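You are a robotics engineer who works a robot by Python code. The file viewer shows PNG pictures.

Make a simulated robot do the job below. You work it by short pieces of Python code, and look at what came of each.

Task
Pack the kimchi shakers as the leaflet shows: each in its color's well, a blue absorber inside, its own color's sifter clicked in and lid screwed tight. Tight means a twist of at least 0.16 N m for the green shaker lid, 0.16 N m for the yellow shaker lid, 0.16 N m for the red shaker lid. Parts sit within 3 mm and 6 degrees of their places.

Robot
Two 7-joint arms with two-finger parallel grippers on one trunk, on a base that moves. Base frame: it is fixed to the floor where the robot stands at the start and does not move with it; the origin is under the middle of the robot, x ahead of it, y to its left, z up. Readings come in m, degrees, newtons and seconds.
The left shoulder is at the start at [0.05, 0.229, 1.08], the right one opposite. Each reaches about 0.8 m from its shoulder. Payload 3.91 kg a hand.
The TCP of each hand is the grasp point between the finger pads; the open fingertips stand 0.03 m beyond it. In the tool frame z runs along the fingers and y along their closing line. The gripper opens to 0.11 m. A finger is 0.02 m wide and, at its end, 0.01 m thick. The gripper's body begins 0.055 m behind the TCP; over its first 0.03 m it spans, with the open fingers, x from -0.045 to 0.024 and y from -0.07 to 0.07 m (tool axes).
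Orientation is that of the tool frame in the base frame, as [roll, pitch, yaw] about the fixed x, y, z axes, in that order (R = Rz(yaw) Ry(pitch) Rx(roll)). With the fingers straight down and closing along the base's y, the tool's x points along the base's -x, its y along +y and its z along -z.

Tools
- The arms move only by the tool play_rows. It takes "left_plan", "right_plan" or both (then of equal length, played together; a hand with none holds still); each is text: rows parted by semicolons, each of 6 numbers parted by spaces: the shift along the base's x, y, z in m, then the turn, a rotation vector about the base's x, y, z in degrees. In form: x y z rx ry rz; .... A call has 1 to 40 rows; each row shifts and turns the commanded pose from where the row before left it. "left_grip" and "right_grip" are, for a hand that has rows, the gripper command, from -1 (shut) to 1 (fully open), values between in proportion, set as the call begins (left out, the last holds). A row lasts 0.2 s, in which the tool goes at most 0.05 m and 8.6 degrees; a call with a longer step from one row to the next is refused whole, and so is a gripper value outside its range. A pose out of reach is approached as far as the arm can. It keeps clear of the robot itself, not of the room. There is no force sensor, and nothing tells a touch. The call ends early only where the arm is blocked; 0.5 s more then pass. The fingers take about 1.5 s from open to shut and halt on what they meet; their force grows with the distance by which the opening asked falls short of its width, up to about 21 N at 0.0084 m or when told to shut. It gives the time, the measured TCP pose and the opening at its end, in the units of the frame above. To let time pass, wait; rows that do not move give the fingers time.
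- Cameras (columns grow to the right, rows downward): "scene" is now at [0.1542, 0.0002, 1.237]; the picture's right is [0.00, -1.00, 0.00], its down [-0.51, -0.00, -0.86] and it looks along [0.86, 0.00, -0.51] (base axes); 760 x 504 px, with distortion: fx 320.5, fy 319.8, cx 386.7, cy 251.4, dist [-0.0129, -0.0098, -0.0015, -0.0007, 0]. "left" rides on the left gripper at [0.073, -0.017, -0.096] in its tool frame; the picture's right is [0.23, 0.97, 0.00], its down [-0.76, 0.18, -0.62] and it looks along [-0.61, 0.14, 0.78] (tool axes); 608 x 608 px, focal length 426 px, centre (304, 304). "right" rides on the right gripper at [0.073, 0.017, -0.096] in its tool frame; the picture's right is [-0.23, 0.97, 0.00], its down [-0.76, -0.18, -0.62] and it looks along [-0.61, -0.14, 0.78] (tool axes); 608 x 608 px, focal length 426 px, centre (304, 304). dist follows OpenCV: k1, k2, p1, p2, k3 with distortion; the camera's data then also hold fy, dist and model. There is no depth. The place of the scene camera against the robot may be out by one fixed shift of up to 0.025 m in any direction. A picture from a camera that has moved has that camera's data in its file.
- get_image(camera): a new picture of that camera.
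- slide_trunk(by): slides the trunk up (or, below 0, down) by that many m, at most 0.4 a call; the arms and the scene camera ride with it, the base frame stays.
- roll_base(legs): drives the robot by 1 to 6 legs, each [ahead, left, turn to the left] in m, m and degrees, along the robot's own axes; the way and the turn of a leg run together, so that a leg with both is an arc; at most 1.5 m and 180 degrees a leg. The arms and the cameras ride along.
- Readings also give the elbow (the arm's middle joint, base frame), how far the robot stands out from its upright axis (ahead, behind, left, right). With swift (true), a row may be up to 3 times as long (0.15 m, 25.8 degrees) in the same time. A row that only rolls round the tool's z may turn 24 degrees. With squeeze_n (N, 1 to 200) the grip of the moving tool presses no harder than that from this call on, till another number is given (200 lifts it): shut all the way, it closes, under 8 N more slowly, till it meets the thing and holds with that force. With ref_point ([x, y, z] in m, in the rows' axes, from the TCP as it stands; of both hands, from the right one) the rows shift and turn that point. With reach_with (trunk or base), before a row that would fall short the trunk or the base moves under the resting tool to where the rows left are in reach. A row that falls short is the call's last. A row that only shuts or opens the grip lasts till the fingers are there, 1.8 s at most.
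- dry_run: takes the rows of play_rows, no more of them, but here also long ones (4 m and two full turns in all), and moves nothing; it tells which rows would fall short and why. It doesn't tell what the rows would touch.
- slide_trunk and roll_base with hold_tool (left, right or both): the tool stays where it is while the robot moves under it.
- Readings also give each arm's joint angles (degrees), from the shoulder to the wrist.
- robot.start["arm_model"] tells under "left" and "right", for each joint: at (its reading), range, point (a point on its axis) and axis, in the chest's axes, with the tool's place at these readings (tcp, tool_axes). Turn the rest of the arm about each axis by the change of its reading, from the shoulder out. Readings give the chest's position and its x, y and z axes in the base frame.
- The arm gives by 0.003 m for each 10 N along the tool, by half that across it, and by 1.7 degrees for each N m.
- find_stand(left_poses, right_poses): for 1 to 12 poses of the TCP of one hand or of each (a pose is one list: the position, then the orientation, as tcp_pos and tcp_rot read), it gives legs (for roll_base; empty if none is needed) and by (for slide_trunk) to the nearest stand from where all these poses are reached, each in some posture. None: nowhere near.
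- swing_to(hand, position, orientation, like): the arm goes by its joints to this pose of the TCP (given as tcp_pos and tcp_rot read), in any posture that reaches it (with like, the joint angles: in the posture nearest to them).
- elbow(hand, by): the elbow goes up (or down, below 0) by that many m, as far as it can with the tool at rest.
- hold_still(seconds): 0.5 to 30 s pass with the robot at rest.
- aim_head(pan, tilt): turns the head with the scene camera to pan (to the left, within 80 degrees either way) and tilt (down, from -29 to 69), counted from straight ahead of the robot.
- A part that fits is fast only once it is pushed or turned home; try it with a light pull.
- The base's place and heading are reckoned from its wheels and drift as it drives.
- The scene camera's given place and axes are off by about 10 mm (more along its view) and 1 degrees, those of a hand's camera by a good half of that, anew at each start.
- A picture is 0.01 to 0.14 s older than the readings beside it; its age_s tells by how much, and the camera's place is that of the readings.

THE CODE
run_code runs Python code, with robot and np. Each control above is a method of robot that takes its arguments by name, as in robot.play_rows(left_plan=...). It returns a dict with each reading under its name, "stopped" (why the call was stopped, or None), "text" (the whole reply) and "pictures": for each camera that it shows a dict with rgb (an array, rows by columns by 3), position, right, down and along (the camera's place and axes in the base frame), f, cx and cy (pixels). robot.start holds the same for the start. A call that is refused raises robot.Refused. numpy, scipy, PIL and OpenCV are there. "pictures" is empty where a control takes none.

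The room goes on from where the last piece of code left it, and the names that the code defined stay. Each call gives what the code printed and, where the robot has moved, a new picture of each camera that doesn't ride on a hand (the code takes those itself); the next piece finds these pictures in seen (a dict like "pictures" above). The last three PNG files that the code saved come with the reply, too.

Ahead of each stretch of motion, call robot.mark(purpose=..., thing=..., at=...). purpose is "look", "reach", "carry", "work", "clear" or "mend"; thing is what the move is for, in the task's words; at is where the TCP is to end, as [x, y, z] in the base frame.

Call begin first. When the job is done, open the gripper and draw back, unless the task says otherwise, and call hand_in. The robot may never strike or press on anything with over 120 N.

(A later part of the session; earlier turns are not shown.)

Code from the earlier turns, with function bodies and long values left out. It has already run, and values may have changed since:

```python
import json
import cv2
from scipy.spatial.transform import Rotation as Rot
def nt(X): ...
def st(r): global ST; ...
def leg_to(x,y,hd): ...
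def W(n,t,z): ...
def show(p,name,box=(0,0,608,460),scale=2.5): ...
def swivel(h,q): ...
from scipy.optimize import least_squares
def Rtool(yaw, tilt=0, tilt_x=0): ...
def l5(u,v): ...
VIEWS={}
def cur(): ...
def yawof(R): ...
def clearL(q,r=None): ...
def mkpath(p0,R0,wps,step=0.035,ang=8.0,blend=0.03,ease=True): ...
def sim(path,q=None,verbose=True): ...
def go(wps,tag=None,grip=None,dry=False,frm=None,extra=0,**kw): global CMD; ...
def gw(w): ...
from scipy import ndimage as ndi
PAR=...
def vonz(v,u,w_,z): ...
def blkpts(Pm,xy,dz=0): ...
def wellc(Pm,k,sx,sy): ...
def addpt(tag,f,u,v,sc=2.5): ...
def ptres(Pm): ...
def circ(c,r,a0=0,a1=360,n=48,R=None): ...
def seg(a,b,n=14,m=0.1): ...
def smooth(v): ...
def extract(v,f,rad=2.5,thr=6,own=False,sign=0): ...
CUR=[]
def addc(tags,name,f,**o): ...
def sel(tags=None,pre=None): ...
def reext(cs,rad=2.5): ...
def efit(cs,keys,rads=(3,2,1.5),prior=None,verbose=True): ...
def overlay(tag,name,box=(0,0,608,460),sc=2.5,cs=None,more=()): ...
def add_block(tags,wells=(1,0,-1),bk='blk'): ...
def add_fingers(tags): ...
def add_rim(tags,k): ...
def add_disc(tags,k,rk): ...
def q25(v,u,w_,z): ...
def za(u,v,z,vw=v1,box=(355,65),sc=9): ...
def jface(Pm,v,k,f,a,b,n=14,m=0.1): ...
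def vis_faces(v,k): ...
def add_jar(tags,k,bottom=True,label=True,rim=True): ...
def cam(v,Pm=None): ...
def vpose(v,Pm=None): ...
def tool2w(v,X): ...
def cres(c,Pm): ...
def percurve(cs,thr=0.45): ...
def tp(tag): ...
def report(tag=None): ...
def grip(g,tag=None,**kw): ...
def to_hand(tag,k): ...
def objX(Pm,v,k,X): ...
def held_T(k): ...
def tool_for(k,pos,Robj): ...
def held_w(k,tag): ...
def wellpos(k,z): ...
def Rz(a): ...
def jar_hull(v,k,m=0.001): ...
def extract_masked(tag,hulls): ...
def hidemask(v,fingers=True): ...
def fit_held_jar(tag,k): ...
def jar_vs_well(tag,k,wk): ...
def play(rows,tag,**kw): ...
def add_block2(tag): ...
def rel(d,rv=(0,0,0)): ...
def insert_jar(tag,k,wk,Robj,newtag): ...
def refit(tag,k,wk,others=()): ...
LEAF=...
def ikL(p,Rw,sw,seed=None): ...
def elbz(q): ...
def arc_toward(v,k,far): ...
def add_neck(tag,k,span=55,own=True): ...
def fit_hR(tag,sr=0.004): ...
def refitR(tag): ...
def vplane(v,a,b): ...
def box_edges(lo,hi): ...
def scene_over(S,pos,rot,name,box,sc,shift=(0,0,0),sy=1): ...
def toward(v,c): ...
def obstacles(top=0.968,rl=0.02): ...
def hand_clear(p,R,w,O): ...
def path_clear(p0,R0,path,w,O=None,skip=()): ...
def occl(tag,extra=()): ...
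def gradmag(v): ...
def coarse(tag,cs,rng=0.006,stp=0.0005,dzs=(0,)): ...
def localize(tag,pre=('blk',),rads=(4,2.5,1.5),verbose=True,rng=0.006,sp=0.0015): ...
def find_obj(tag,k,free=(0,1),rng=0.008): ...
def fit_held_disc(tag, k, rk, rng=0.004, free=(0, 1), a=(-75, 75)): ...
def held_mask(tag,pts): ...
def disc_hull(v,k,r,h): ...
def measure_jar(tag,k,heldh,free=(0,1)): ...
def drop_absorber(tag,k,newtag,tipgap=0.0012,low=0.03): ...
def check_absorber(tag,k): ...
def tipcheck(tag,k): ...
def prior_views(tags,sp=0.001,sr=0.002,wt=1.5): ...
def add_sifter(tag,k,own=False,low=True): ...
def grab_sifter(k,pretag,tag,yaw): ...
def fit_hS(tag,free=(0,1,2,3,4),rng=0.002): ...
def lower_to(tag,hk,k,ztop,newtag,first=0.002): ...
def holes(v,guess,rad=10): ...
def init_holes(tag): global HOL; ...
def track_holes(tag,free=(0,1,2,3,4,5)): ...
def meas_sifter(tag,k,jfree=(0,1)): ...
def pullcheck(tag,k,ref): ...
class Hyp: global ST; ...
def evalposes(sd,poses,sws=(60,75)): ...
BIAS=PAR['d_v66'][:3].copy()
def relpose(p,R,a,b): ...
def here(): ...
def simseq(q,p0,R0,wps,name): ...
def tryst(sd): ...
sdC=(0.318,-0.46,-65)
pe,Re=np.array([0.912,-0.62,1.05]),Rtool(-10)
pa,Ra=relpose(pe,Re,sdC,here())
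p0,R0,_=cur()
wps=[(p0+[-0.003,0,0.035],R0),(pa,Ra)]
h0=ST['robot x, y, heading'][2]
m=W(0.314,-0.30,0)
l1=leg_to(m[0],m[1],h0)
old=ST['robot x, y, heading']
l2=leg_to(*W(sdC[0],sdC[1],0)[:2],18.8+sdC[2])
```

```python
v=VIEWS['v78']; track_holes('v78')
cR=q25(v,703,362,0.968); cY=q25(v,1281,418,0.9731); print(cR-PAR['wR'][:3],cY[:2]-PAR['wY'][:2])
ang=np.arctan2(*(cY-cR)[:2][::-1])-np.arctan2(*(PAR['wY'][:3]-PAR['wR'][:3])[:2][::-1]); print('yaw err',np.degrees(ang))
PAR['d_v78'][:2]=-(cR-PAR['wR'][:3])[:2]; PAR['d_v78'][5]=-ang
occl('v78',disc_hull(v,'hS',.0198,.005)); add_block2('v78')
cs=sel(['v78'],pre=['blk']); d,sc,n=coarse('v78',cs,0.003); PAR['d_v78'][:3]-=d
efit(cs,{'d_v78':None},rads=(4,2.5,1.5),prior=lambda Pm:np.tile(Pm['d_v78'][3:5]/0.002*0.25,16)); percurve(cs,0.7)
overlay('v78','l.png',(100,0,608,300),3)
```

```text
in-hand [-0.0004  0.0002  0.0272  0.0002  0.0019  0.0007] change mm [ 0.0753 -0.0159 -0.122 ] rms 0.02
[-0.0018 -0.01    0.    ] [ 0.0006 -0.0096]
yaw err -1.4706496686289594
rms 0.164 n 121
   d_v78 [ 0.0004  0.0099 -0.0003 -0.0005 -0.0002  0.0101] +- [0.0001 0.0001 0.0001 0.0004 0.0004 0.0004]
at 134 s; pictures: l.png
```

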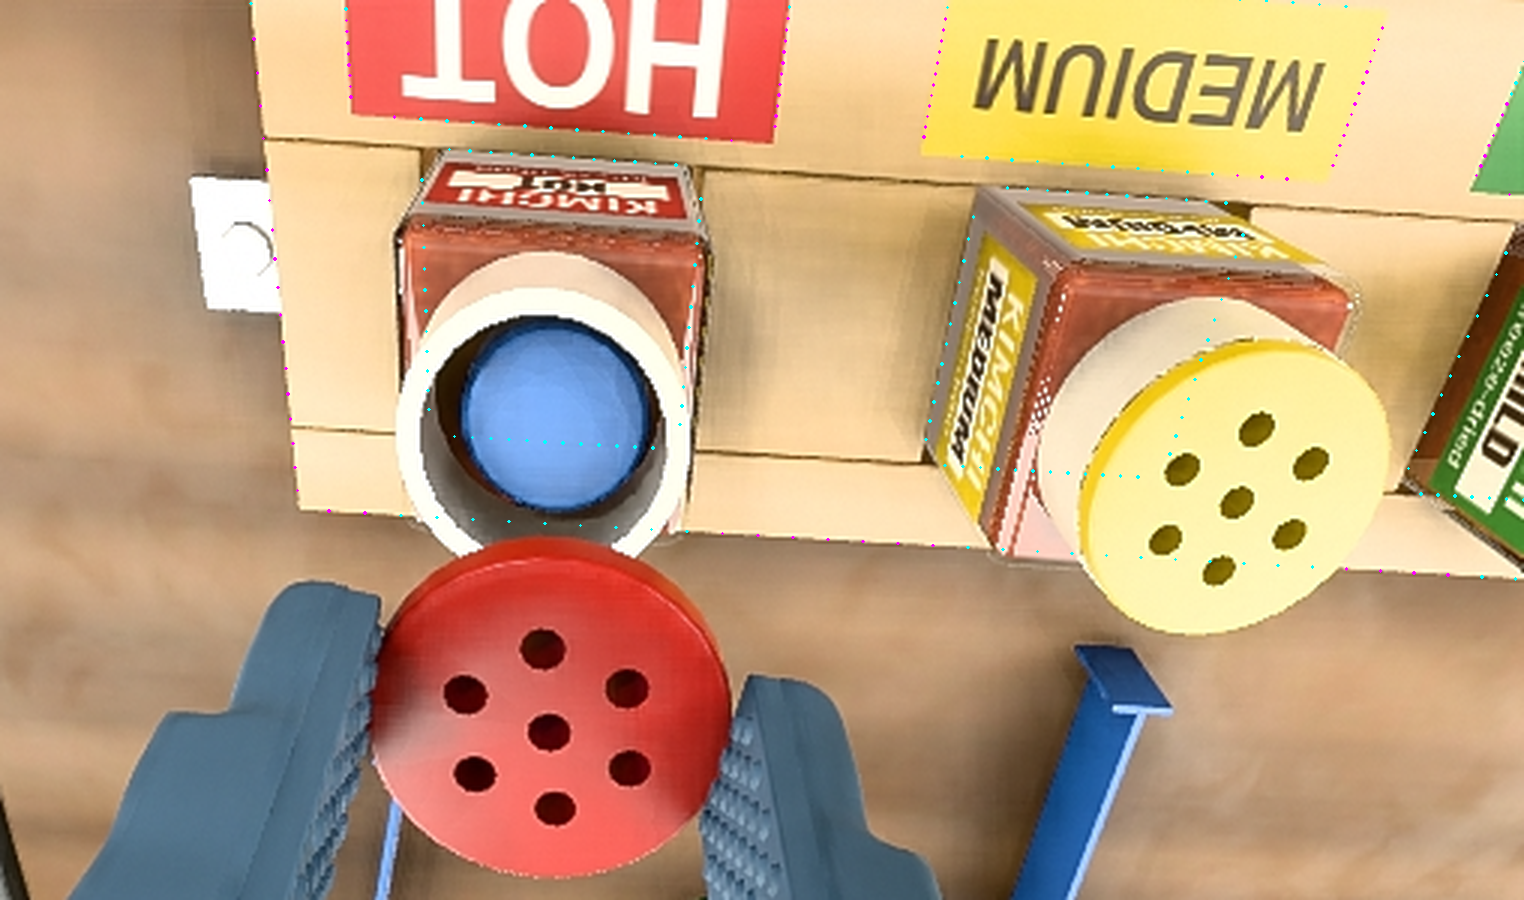

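```python
def remap(tag):
    global LEAF,BIAS
    v=VIEWS[tag]; d=PAR['d_'+tag].copy(); pr=v['p']; pt=pr+d[:3]*[1,1,0]; Q=Rot.from_rotvec([0,0,-d[5]])
    f=lambda X:pr+Q.apply(np.array(X)-pt)
    for k in ('blk','wG','wY','wR','lR','lY','lG','cG'): PAR[k][:3]=f(PAR[k][:3])
    PAR['blk'][3]-=d[5]
    for k in ('wG','wY','wR'): PAR[k][5]-=d[5]
    LEAF=f(LEAF); PAR['d_'+tag][[0,1,5]]=0; BIAS=np.zeros(3)
remap('v78'); meas_sifter('v78','wR')
print({k:PAR[k][:3] for k in ('wG','wY','wR','lR','lY','lG')})
# absorber check
extract_masked('v78',disc_hull(v,'hS',.0198,.005)); PAR['in']=q25(v,712,346,0.9573); add_disc('v78','in','rA2'); find_obj('v78','in',(0,1),0.002); print('absorber-jar',PAR['in']-PAR['wR'][:3])
ph,Rh=tool_for('hS',PAR['wR'][:3]+[0,0,0.0155],Rz(-10)); print(ph,yawof(Rh),Rh.as_matrix()[:,2])
pc=go([(ph+[0,0,0.012],Rh),(ph,Rh)],'v79',step=0.02,blend=0.008)
meas_sifter('v79','wR'); overlay('v79','l.png',(130,0,480,320),4)
```

```text
in-hand [-0.0004  0.0002  0.0272  0.0001  0.002   0.0007] change mm [ 0.0035 -0.0006 -0.0061] rms 0.02
rms 0.152 n 139
   d_v78 [ 0.     -0.     -0.0003 -0.0005 -0.0002 -0.0001] +- [0.0001 0.0001 0.0001 0.0004 0.0004 0.0003]
rms 0.319 n 97
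   wR [ 0.9034 -0.6414  0.968   0.      0.     -0.0101] +- [0. 0.]
sifter top - rim [0.0112 0.0032 0.0553] tilt [-0.3592 -0.4874] tcp z 1.0504
{'wG': array([ 0.9055, -0.452 ,  0.968 ]), 'wY': array([ 0.9041, -0.547 ,  0.968 ]), 'wR': array([ 0.9034, -0.6414,  0.968 ]), 'lR': array([ 1.0712, -0.2486,  0.8815]), 'lY': array([ 1.0908, -0.3806,  0.8815]), 'lG': array([ 1.0859, -0.5873,  0.8816])}
rms 0.570 n 30
   in [ 0.9022 -0.64    0.9573] +- [0.0001 0.0001]
absorber-jar [-0.0012  0.0014 -0.0107]
[ 0.9031 -0.6417  1.0107] -9.88766911032516 [-0.0032  0.0029 -1.    ]
t 135.0 pos [ 0.9045 -0.6427  1.0092] yaw -10.18 zt [ 0.0015  0.0053 -1.    ] w 0.0377 stopped None
  q [84.5, 82.3, -97.4, 100.8, -93.2, 78.0, -106.0] swivel 82 clear {'up': np.float64(0.082), 'fore': np.float64(0.129), 'wrist': np.float64(0.121), 'hand': np.float64(0.136), 'cam': np.float64(0.057)} chest z 1.2725
  err [ 0.0014 -0.001  -0.0014] [ 0.1348 -0.2686 -0.2944]
in-hand [-0.0004  0.0003  0.0272  0.0013  0.0016  0.0014] change mm [-0.0281  0.0086  0.0465] rms 0.03
rms 0.179 n 183
   d_v79 [-0.0018  0.0003  0.0009 -0.0006 -0.0003 -0.0007] +- [0.     0.     0.0001 0.0004 0.0004 0.0002]
rms 0.266 n 54
   wR [ 0.9032 -0.6415  0.968   0.      0.     -0.0101] +- [0. 0.]
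sifter top - rim [ 0.0001 -0.0006  0.0149] tilt [ 0.0772 -0.2881] tcp z 1.0101
at 135 s; pictures: scene, l.png
```

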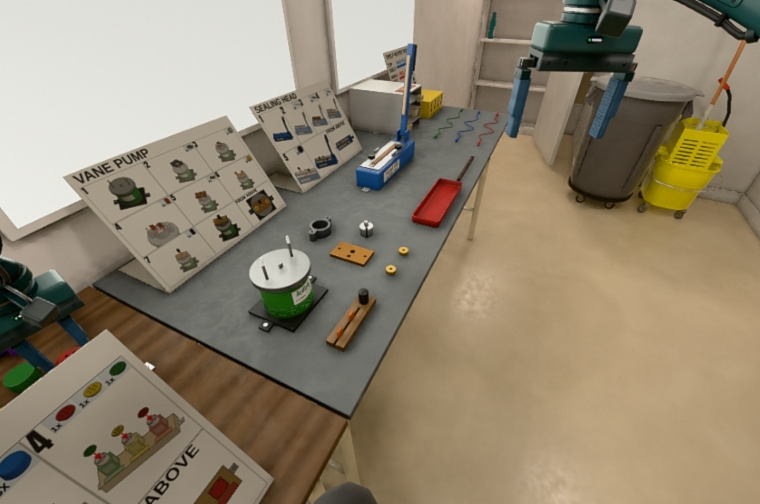

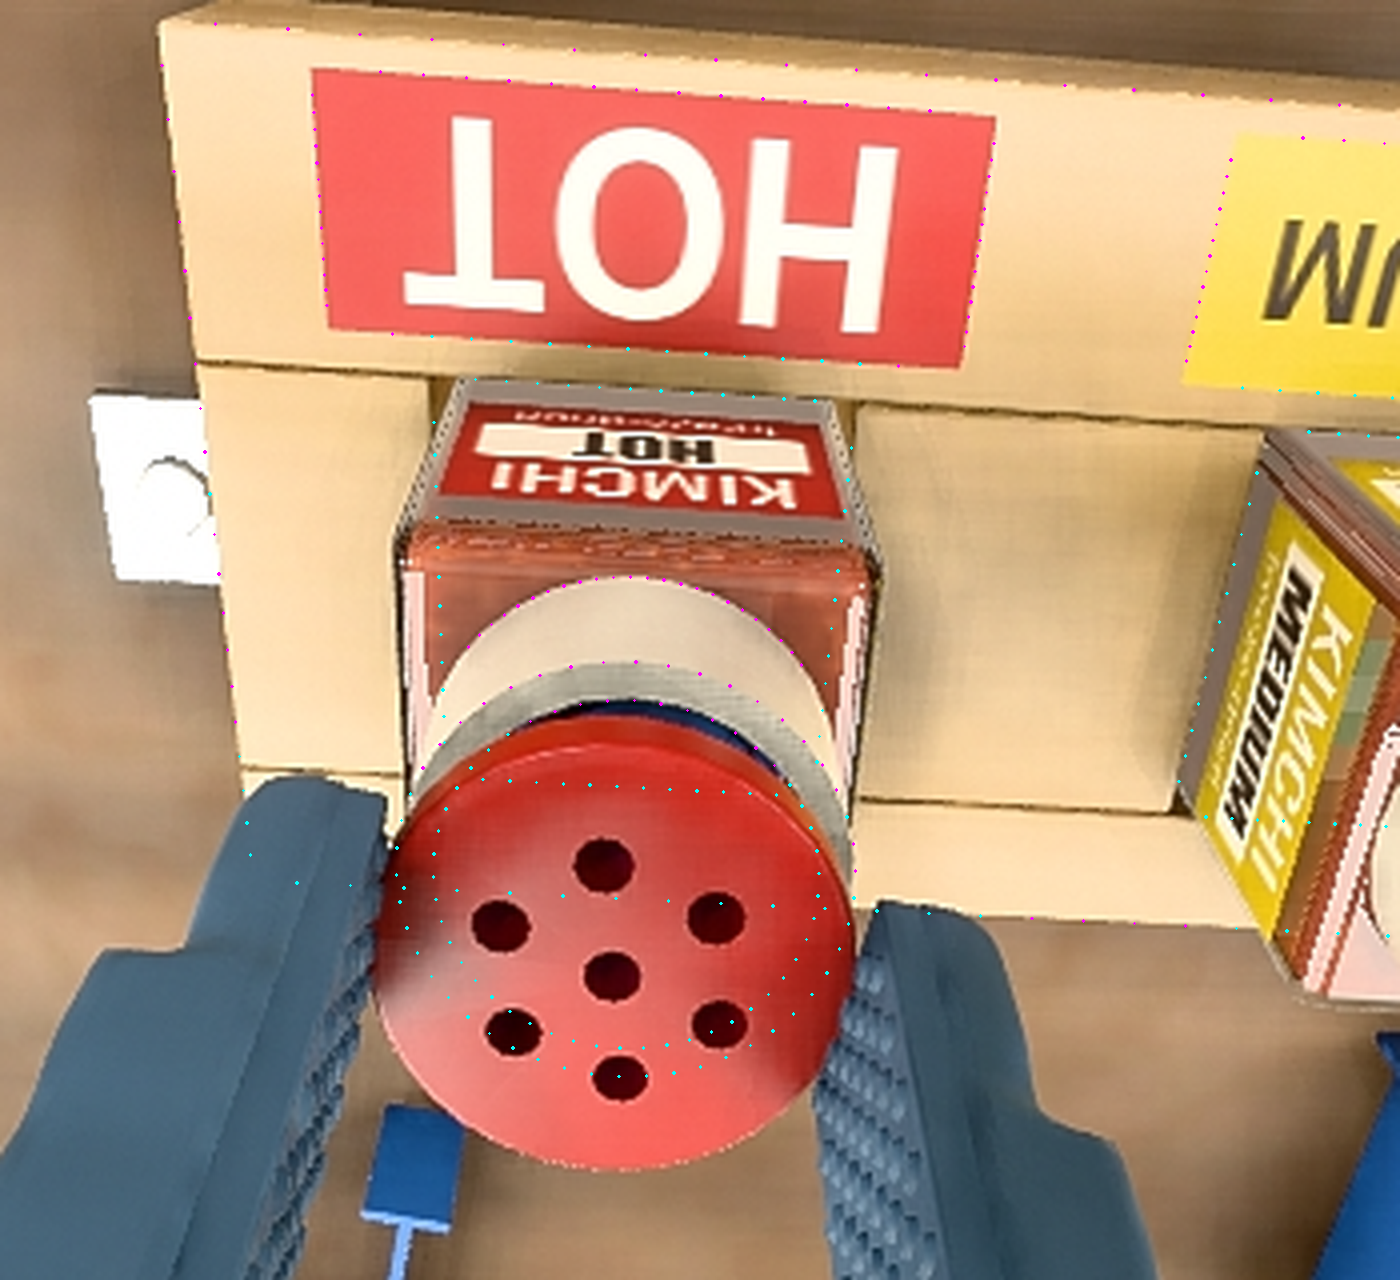

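```python
v=VIEWS['v78']; im=v['pic']['rgb'].astype(float); b=(im[...,2]-im[...,0]>25)&(im[...,2]>50)
lab_,n_=ndi.label(b); m=ndi.binary_fill_holes(lab_==lab_[138,285]); cnt=cv2.findContours(m.astype(np.uint8),cv2.RETR_EXTERNAL,cv2.CHAIN_APPROX_NONE)[0][0][:,0]
for z in (0.9573,0.955):
    P=np.array([vonz(v,a,b_,z) for a,b_ in cnt])[:,:2]
    s=least_squares(lambda x:np.linalg.norm(P-x[:2],axis=1)-x[2],[*P.mean(0),0.013],loss='soft_l1',f_scale=1e-4); print(z,(s.x[:2]-PAR['wR'][:2])*1000,s.x[2],np.std(s.fun)*1000)
overlay('v78','l.png',(220,80,350,200),9,cs=sel(['v78'],pre=['in_','wR_']),more=[circ([PAR['wR'][0],PAR['wR'][1],0.9573],0.0135)])
```

```text
0.9573 [-0.0685  1.2895] 0.01314894093558685 0.1736154884019152
0.955 [0.676 1.234] 0.013311824685737685 0.17576665519313936
at 135 s; pictures: l.png
```

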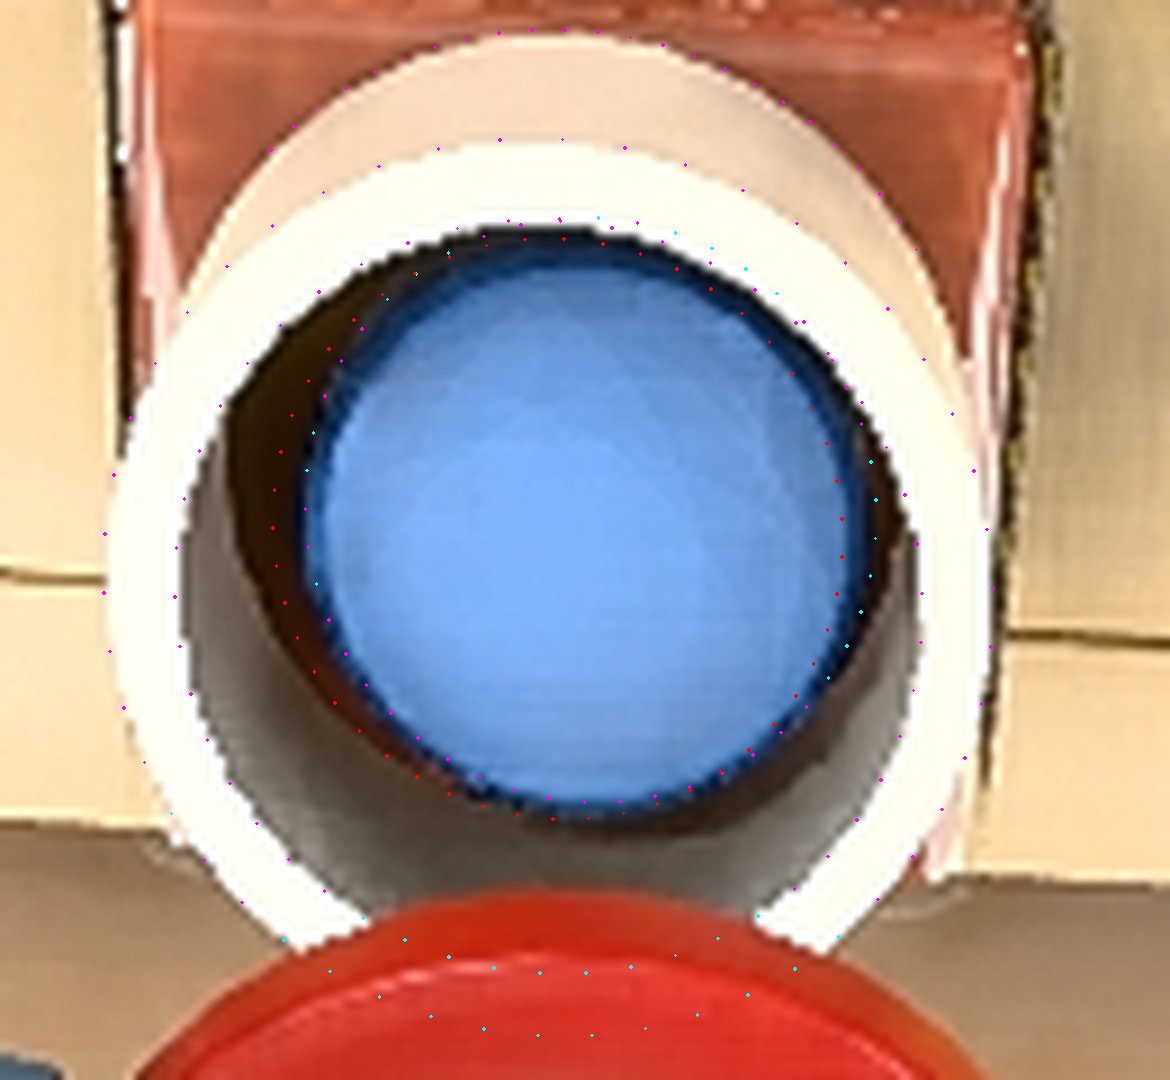

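```python
hp,hR=held_w('hS','v79'); hp=hp+hR.apply(HOL[0]*0.5); d=PAR['wR'][:3]+[0,0,0.0062]-hp; print(d)
pc=play([rel([d[0],d[1],-0.002]),rel([0,0,(d[2]+0.002)*0.6]),rel([0,0,(d[2]+0.002)*0.4])],'v80')
BIAS=PAR['d_v79'][:3].copy(); meas_sifter('v80','wR'); show(pc,'l.png',(180,70,400,320),5)
```

```text
[-0.0002  0.0007 -0.0087]
t 136.0 pos [ 0.9035 -0.6422  1.0006] yaw -9.72 zt [ 0.0006  0.0058 -1.    ] w 0.0377 stopped None
  q [83.5, 81.9, -97.8, 100.3, -93.5, 76.5, -105.5] swivel 81 clear {'up': np.float64(0.081), 'fore': np.float64(0.127), 'wrist': np.float64(0.122), 'hand': np.float64(0.138), 'cam': np.float64(0.058)} chest z 1.2724
in-hand [-0.0004  0.0003  0.0272  0.0013  0.0013  0.0015] change mm [ 0.0044 -0.0014 -0.0033] rms 0.03
rms 0.648 n 169
   d_v80 [-0. -0. -0. -0.  0.  0.] +- [0.0007 0.0004 0.0011 0.0013 0.0013 0.0013]
    v80 blk_f 19 mean 0.96 rms 0.97
    v80 blk_e-1 13 mean -0.89 rms 0.96
    v80 blk_l-1_0 14 mean 1.05 rms 1.05
    v80 blk_l-1_2 2 mean -0.76 rms 0.76
    v80 blk_l0_0 14 mean 0.75 rms 0.76
rms 0.142 n 24
   wR [ 0.9036 -0.6416  0.968   0.      0.     -0.0101] +- [0. 0.]
sifter top - rim [ 0.0004 -0.0003  0.0054] tilt [ 0.1299 -0.233 ] tcp z 1.0006
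at 136 s; pictures: scene, l.png
```

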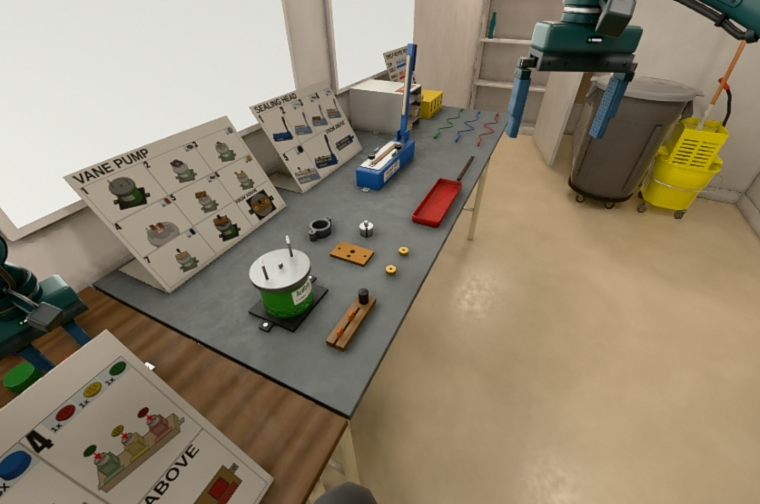

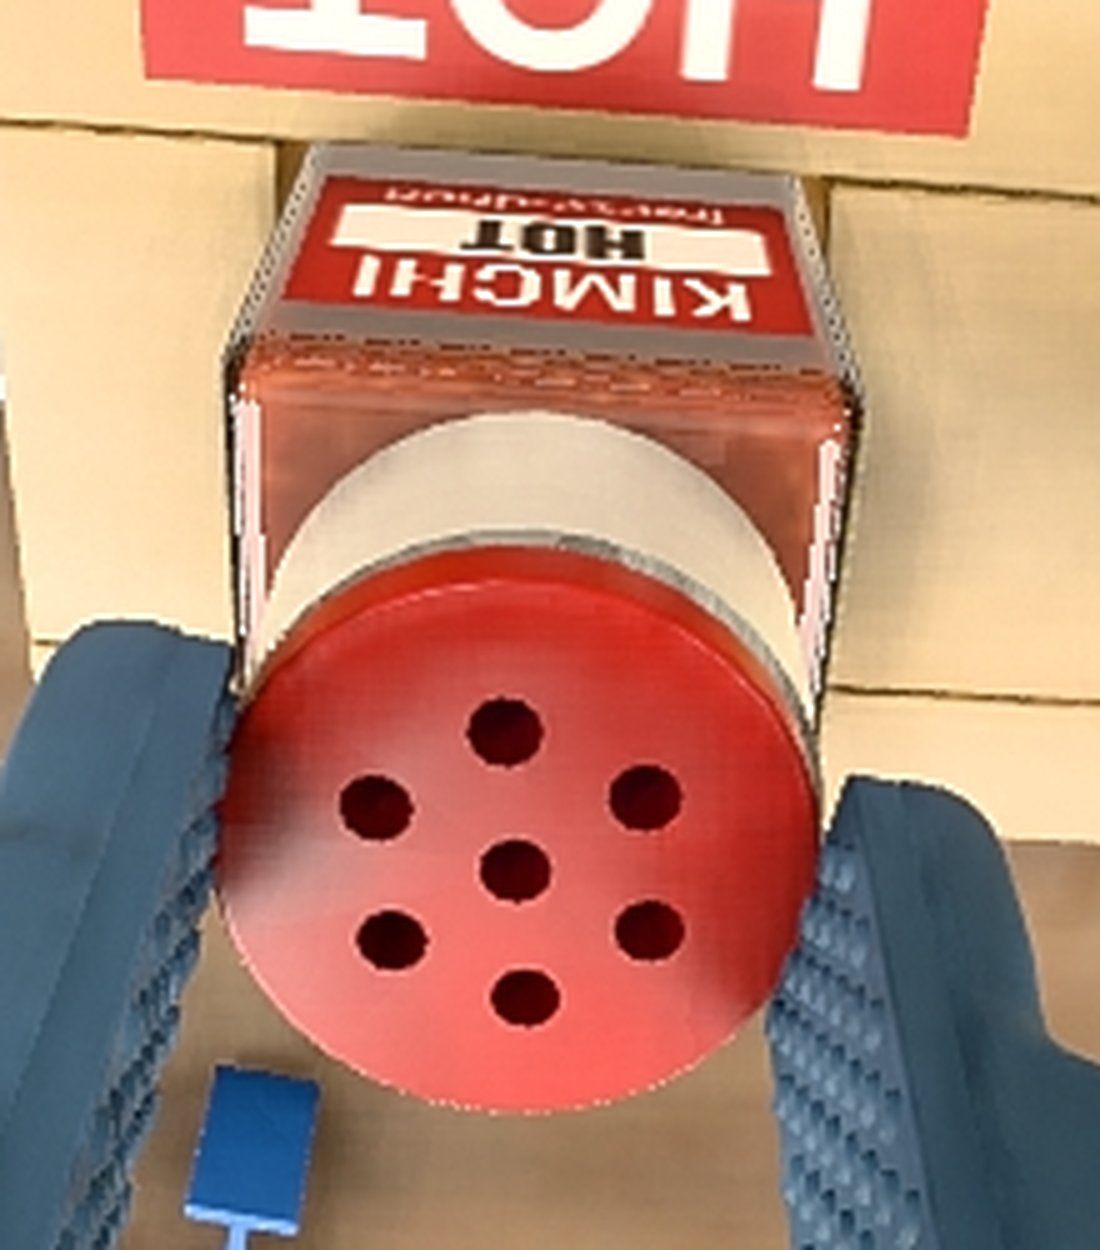

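```python
def localize(tag,pre=('blk',),rads=(4,2.5,1.5),verbose=True,rng=0.006,sp=0.0015):
    cs=sel([tag],pre=pre); d,sc,n=coarse(tag,cs,rng); PAR['d_'+tag][:3]-=d
    if np.abs(PAR['d_'+tag]).max()<1e-4: PAR['d_'+tag][:3]+=2e-4
    s=efit(cs,{'d_'+tag:None},rads=rads,prior=prior_views([tag],sp=sp),verbose=verbose); percurve(cs,0.7); return s
meas_sifter('v80','wR')
robot.mark(purpose='work',thing='red sifter',at=list(map(float,W(0.9035,-0.642,0.9995))))
pc=play([rel([0,0,-0.003]),rel([0,0,-0.003]),rel([0,0,-0.003])],'v81')
meas_sifter('v81','wR'); show(pc,'l.png',(180,70,400,320),5)
```

```text
in-hand [-0.0004  0.0003  0.0272  0.0013  0.0013  0.0015] change mm [-0.0003  0.      0.0005] rms 0.03
rms 0.212 n 179
   d_v80 [-0.0004 -0.0003  0.0003 -0.0005 -0.0004 -0.0007] +- [0.     0.     0.0001 0.0004 0.0004 0.0002]
rms 0.129 n 25
   wR [ 0.9032 -0.6419  0.968   0.      0.     -0.0101] +- [0. 0.]
sifter top - rim [ 0.0003 -0.0003  0.0057] tilt [ 0.1029 -0.2596] tcp z 1.0009
t 136.9 pos [ 0.9031 -0.6418  0.9988] yaw -9.55 zt [ 0.0042  0.0021 -1.    ] w 0.0376 stopped None
  q [83.0, 81.8, -97.8, 100.2, -93.8, 75.9, -105.5] swivel 81 clear {'up': np.float64(0.083), 'fore': np.float64(0.126), 'wrist': np.float64(0.121), 'hand': np.float64(0.137), 'cam': np.float64(0.058)} chest z 1.2738
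in-hand [-0.0005  0.0003  0.0272  0.0007  0.0085  0.001 ] change mm [-0.0311  0.025   0.0043] rms 0.02
rms 0.212 n 177
   d_v81 [-0.0003 -0.      0.0006 -0.0004 -0.0003 -0.002 ] +- [0.     0.     0.0001 0.0004 0.0004 0.0002]
rms 0.144 n 24
   wR [ 0.9032 -0.6418  0.968   0.      0.     -0.0101] +- [0. 0.]
sifter top - rim [0.0002 0.0002 0.0042] tilt [-0.0298 -0.083 ] tcp z 0.9994
at 137 s; pictures: scene, l.png
```

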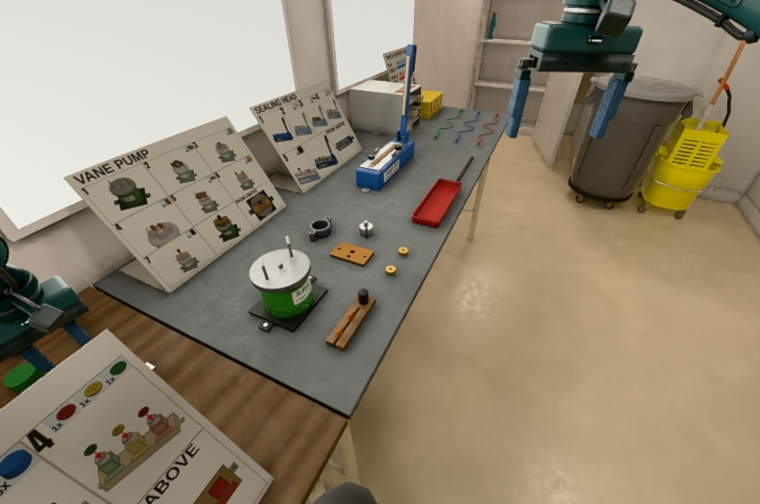

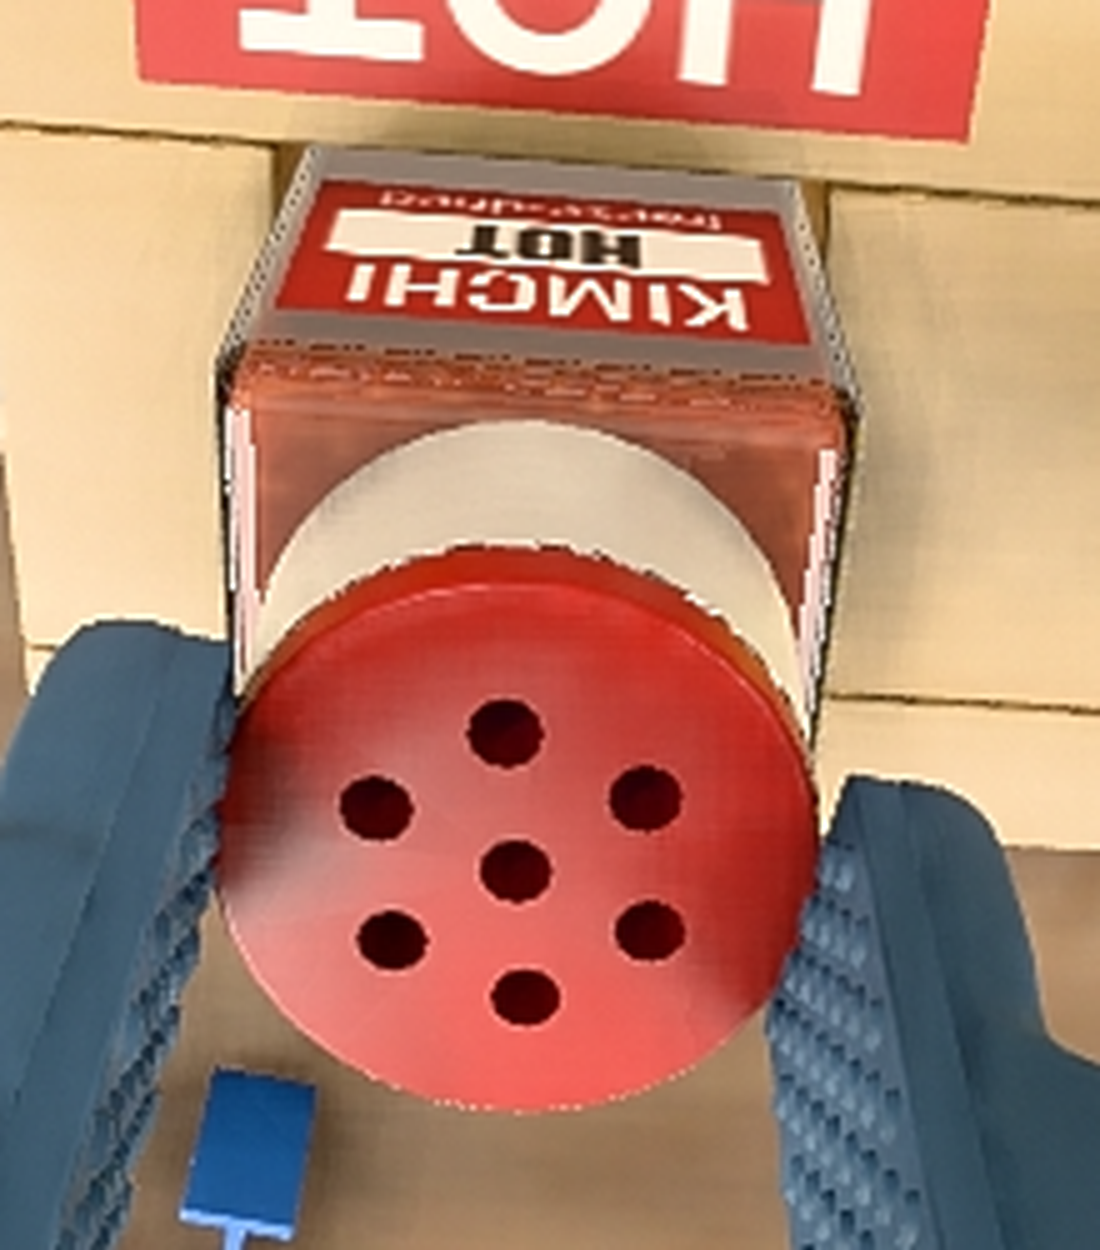

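```python
pc=play([rel([0,0,0.004]),rel([0,0,0.004]),rel([0,0,0.0025])],'v82')
pullcheck('v82','wR','v81')
```

```text
t 138.0 pos [ 0.9022 -0.641   1.0022] yaw -9.69 zt [-0.0001  0.0046 -1.    ] w 0.0379 stopped None
  q [83.3, 82.2, -97.3, 100.7, -93.5, 76.8, -105.5] swivel 82 clear {'up': np.float64(0.084), 'fore': np.float64(0.13), 'wrist': np.float64(0.123), 'hand': np.float64(0.138), 'cam': np.float64(0.059)} chest z 1.2744
in-hand [-0.0004  0.0002  0.0271  0.0002  0.0082  0.0012] change mm [ 0.0491 -0.0377 -0.0687] rms 0.03
hand rose 0.0036; jar shift in picture (np.int64(0), np.int64(0)) score 0.97 ; if left behind it would be [-1.4 -3.5]
at 138 s; pictures: scene, l.png
```

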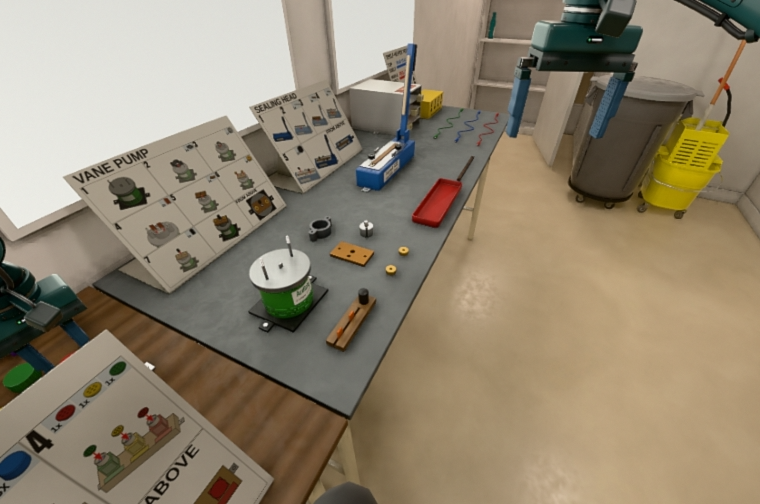

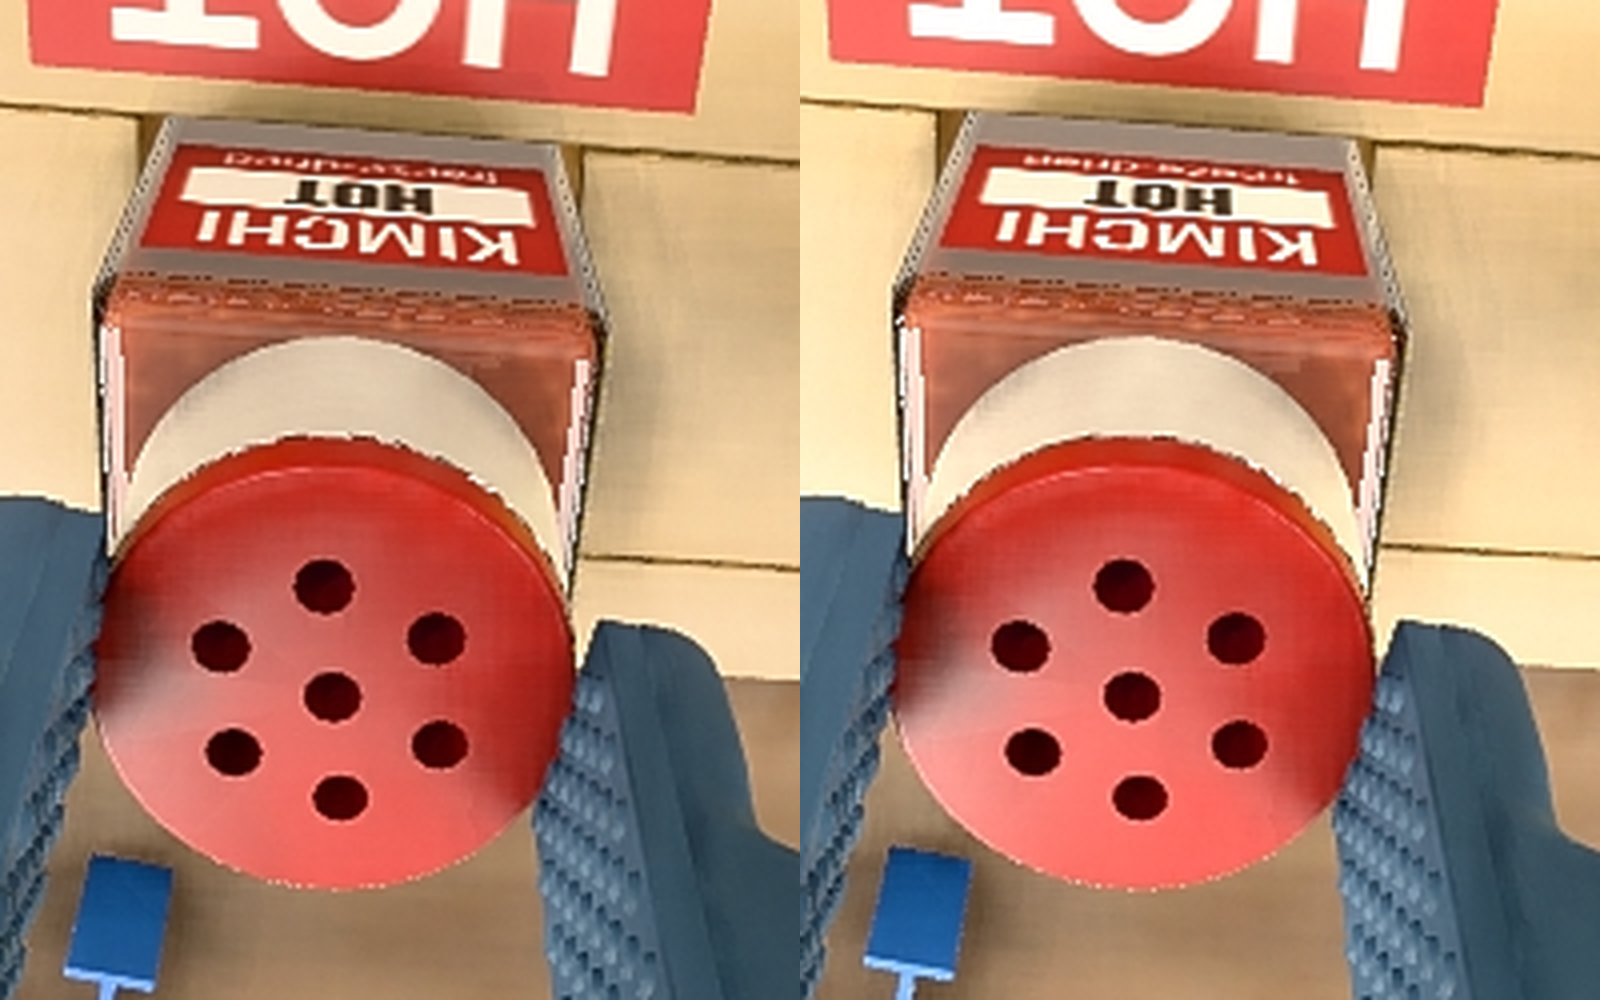

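```python
play([rel([0,0,-0.002]),rel([0,0,-0.0014])],'v83')
robot.mark(purpose='clear',thing='red sifter',at=list(map(float,W(0.905,-0.64,1.03))))
pc=grip(gw(0.066),'v84')
def seatcheck(tag,wk,ck):
    occl(tag); add_block2(tag); localize(tag,verbose=False)
    PAR[ck]=PAR[wk][:3]+[0,0,0.005]; extract_masked(tag,[]); add_sifter(tag,ck); add_neck(tag,wk,50,own=False)
    CUR[:]=[c for c in CUR if not(c['tag']==tag and c['name']==wk+'_fl')]
    find_obj(tag,wk,(0,1),0.002); find_obj(tag,ck,(0,1,2),0.002); print('top-rim',PAR[ck]-PAR[wk][:3])
seatcheck('v84','wR','cR'); show(pc,'l.png',(130,0,608,400),3)
p0,R0,_=cur()
wps=[((0.908,-0.641,1.03),Rtool(0)),((1.0,-0.61,1.02),Rtool(65)),((1.072,-0.59,0.96),Rtool(125)),(PAR['lG']+[0,0,0.047],Rtool(140))]
path=go(wps,dry=True,blend=0.02,ang=8.4); path_clear(p0,R0,path,0.066,obstacles(0.973))
```

```text
t 138.7 pos [ 0.9038 -0.6417  0.9994] yaw -9.75 zt [ 0.0017  0.0046 -1.    ] w 0.0374 stopped None
  q [82.9, 82.0, -97.5, 100.6, -93.8, 76.3, -105.3] swivel 81 clear {'up': np.float64(0.083), 'fore': np.float64(0.128), 'wrist': np.float64(0.123), 'hand': np.float64(0.138), 'cam': np.float64(0.059)} chest z 1.2745
t 139.5 pos [ 0.9023 -0.6422  0.9988] yaw -9.70 zt [-0.0016  0.0032 -1.    ] w 0.0657 stopped None
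  q [82.9, 82.1, -97.4, 100.5, -93.5, 76.2, -105.5] swivel 81 clear {'up': np.float64(0.083), 'fore': np.float64(0.129), 'wrist': np.float64(0.123), 'hand': np.float64(0.139), 'cam': np.float64(0.059)} chest z 1.2744
rms 0.120 n 24
   wR [ 0.9026 -0.6414  0.968   0.      0.     -0.0101] +- [0. 0.]
rms 0.505 n 68
   cR [ 0.9021 -0.6414  0.9733] +- [0.0001 0.0001 0.0002]
top-rim [-0.0005  0.      0.0053]
sim: rows 19 worst (np.float64(0.063), 'up', 18) q [ 72.  68. -99.  46. -76.  67.   0.] swivel 68
every row is in reach
hand clearance {'leaf': 0.065, 'rib': 0.117, 'wG': 0.116, 'wY': 0.029, 'wR': 0.014, 'blk': 0.078}
at 140 s; pictures: scene, l.png
```

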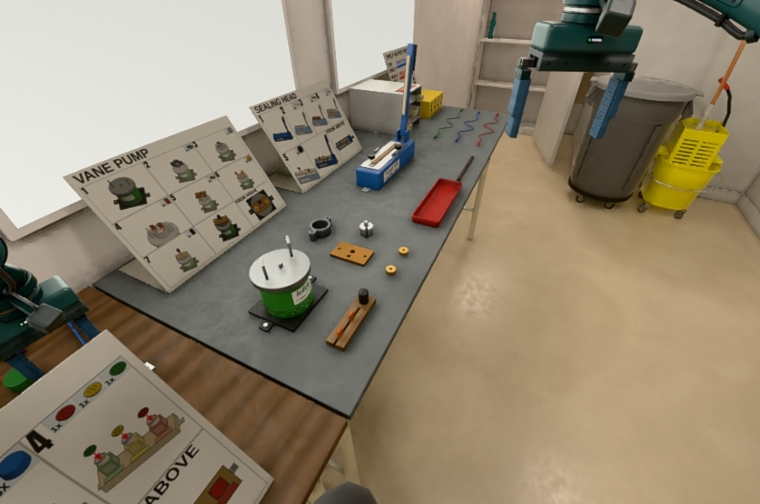

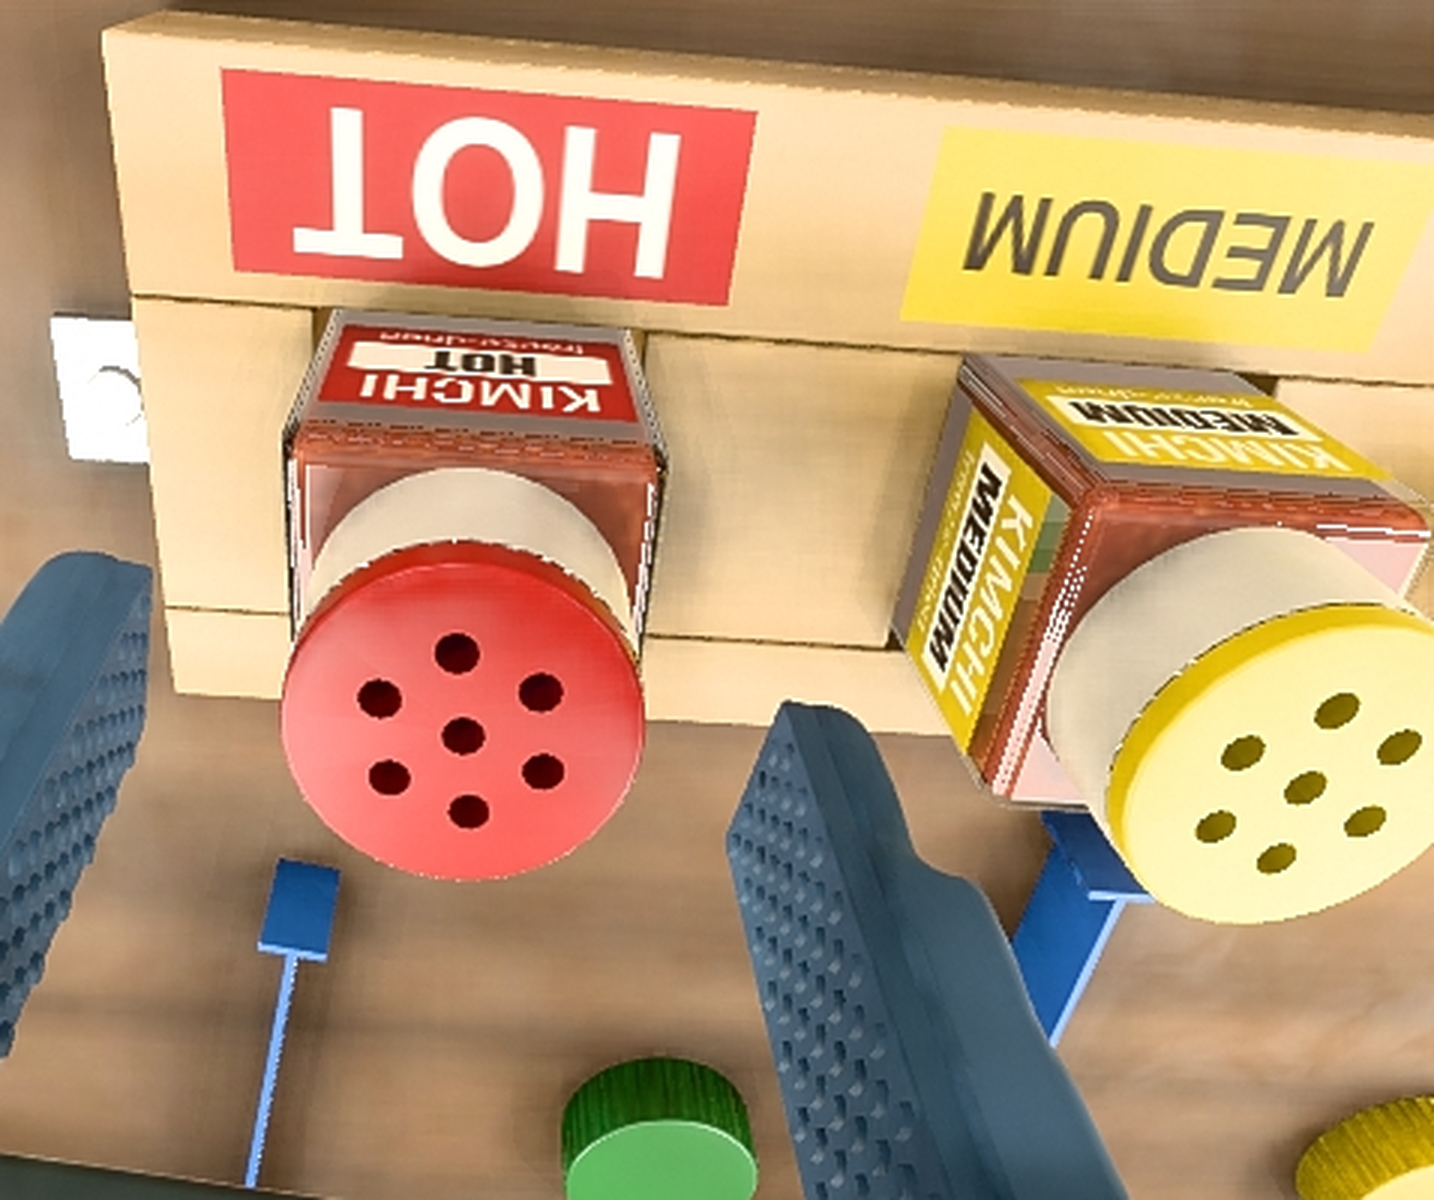

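```python
robot.mark(purpose='reach',thing='green shaker lid',at=list(map(float,W(*(PAR['lG']+[0,0,0.013])))))
wps[-1]=(PAR['lG']+[0,0,0.042],Rtool(140))
pc=go(wps,'v85',blend=0.02,ang=8.4); show(pc,'l.png')
```

```text
t 143.8 pos [ 1.0903 -0.5859  0.9253] yaw 139.91 zt [-0.0008 -0.0043 -1.    ] w 0.0657 stopped None
  q [68.7, 67.4, -94.4, 43.3, -77.1, 67.4, -1.3] swivel 70 clear {'up': np.float64(0.06), 'fore': np.float64(0.11), 'wrist': np.float64(0.306), 'hand': np.float64(0.291), 'cam': np.float64(0.379)} chest z 1.2771
  err [0.0043 0.0014 0.0018] [-0.244   0.0459 -0.0913]
at 144 s; pictures: scene, l.png
```

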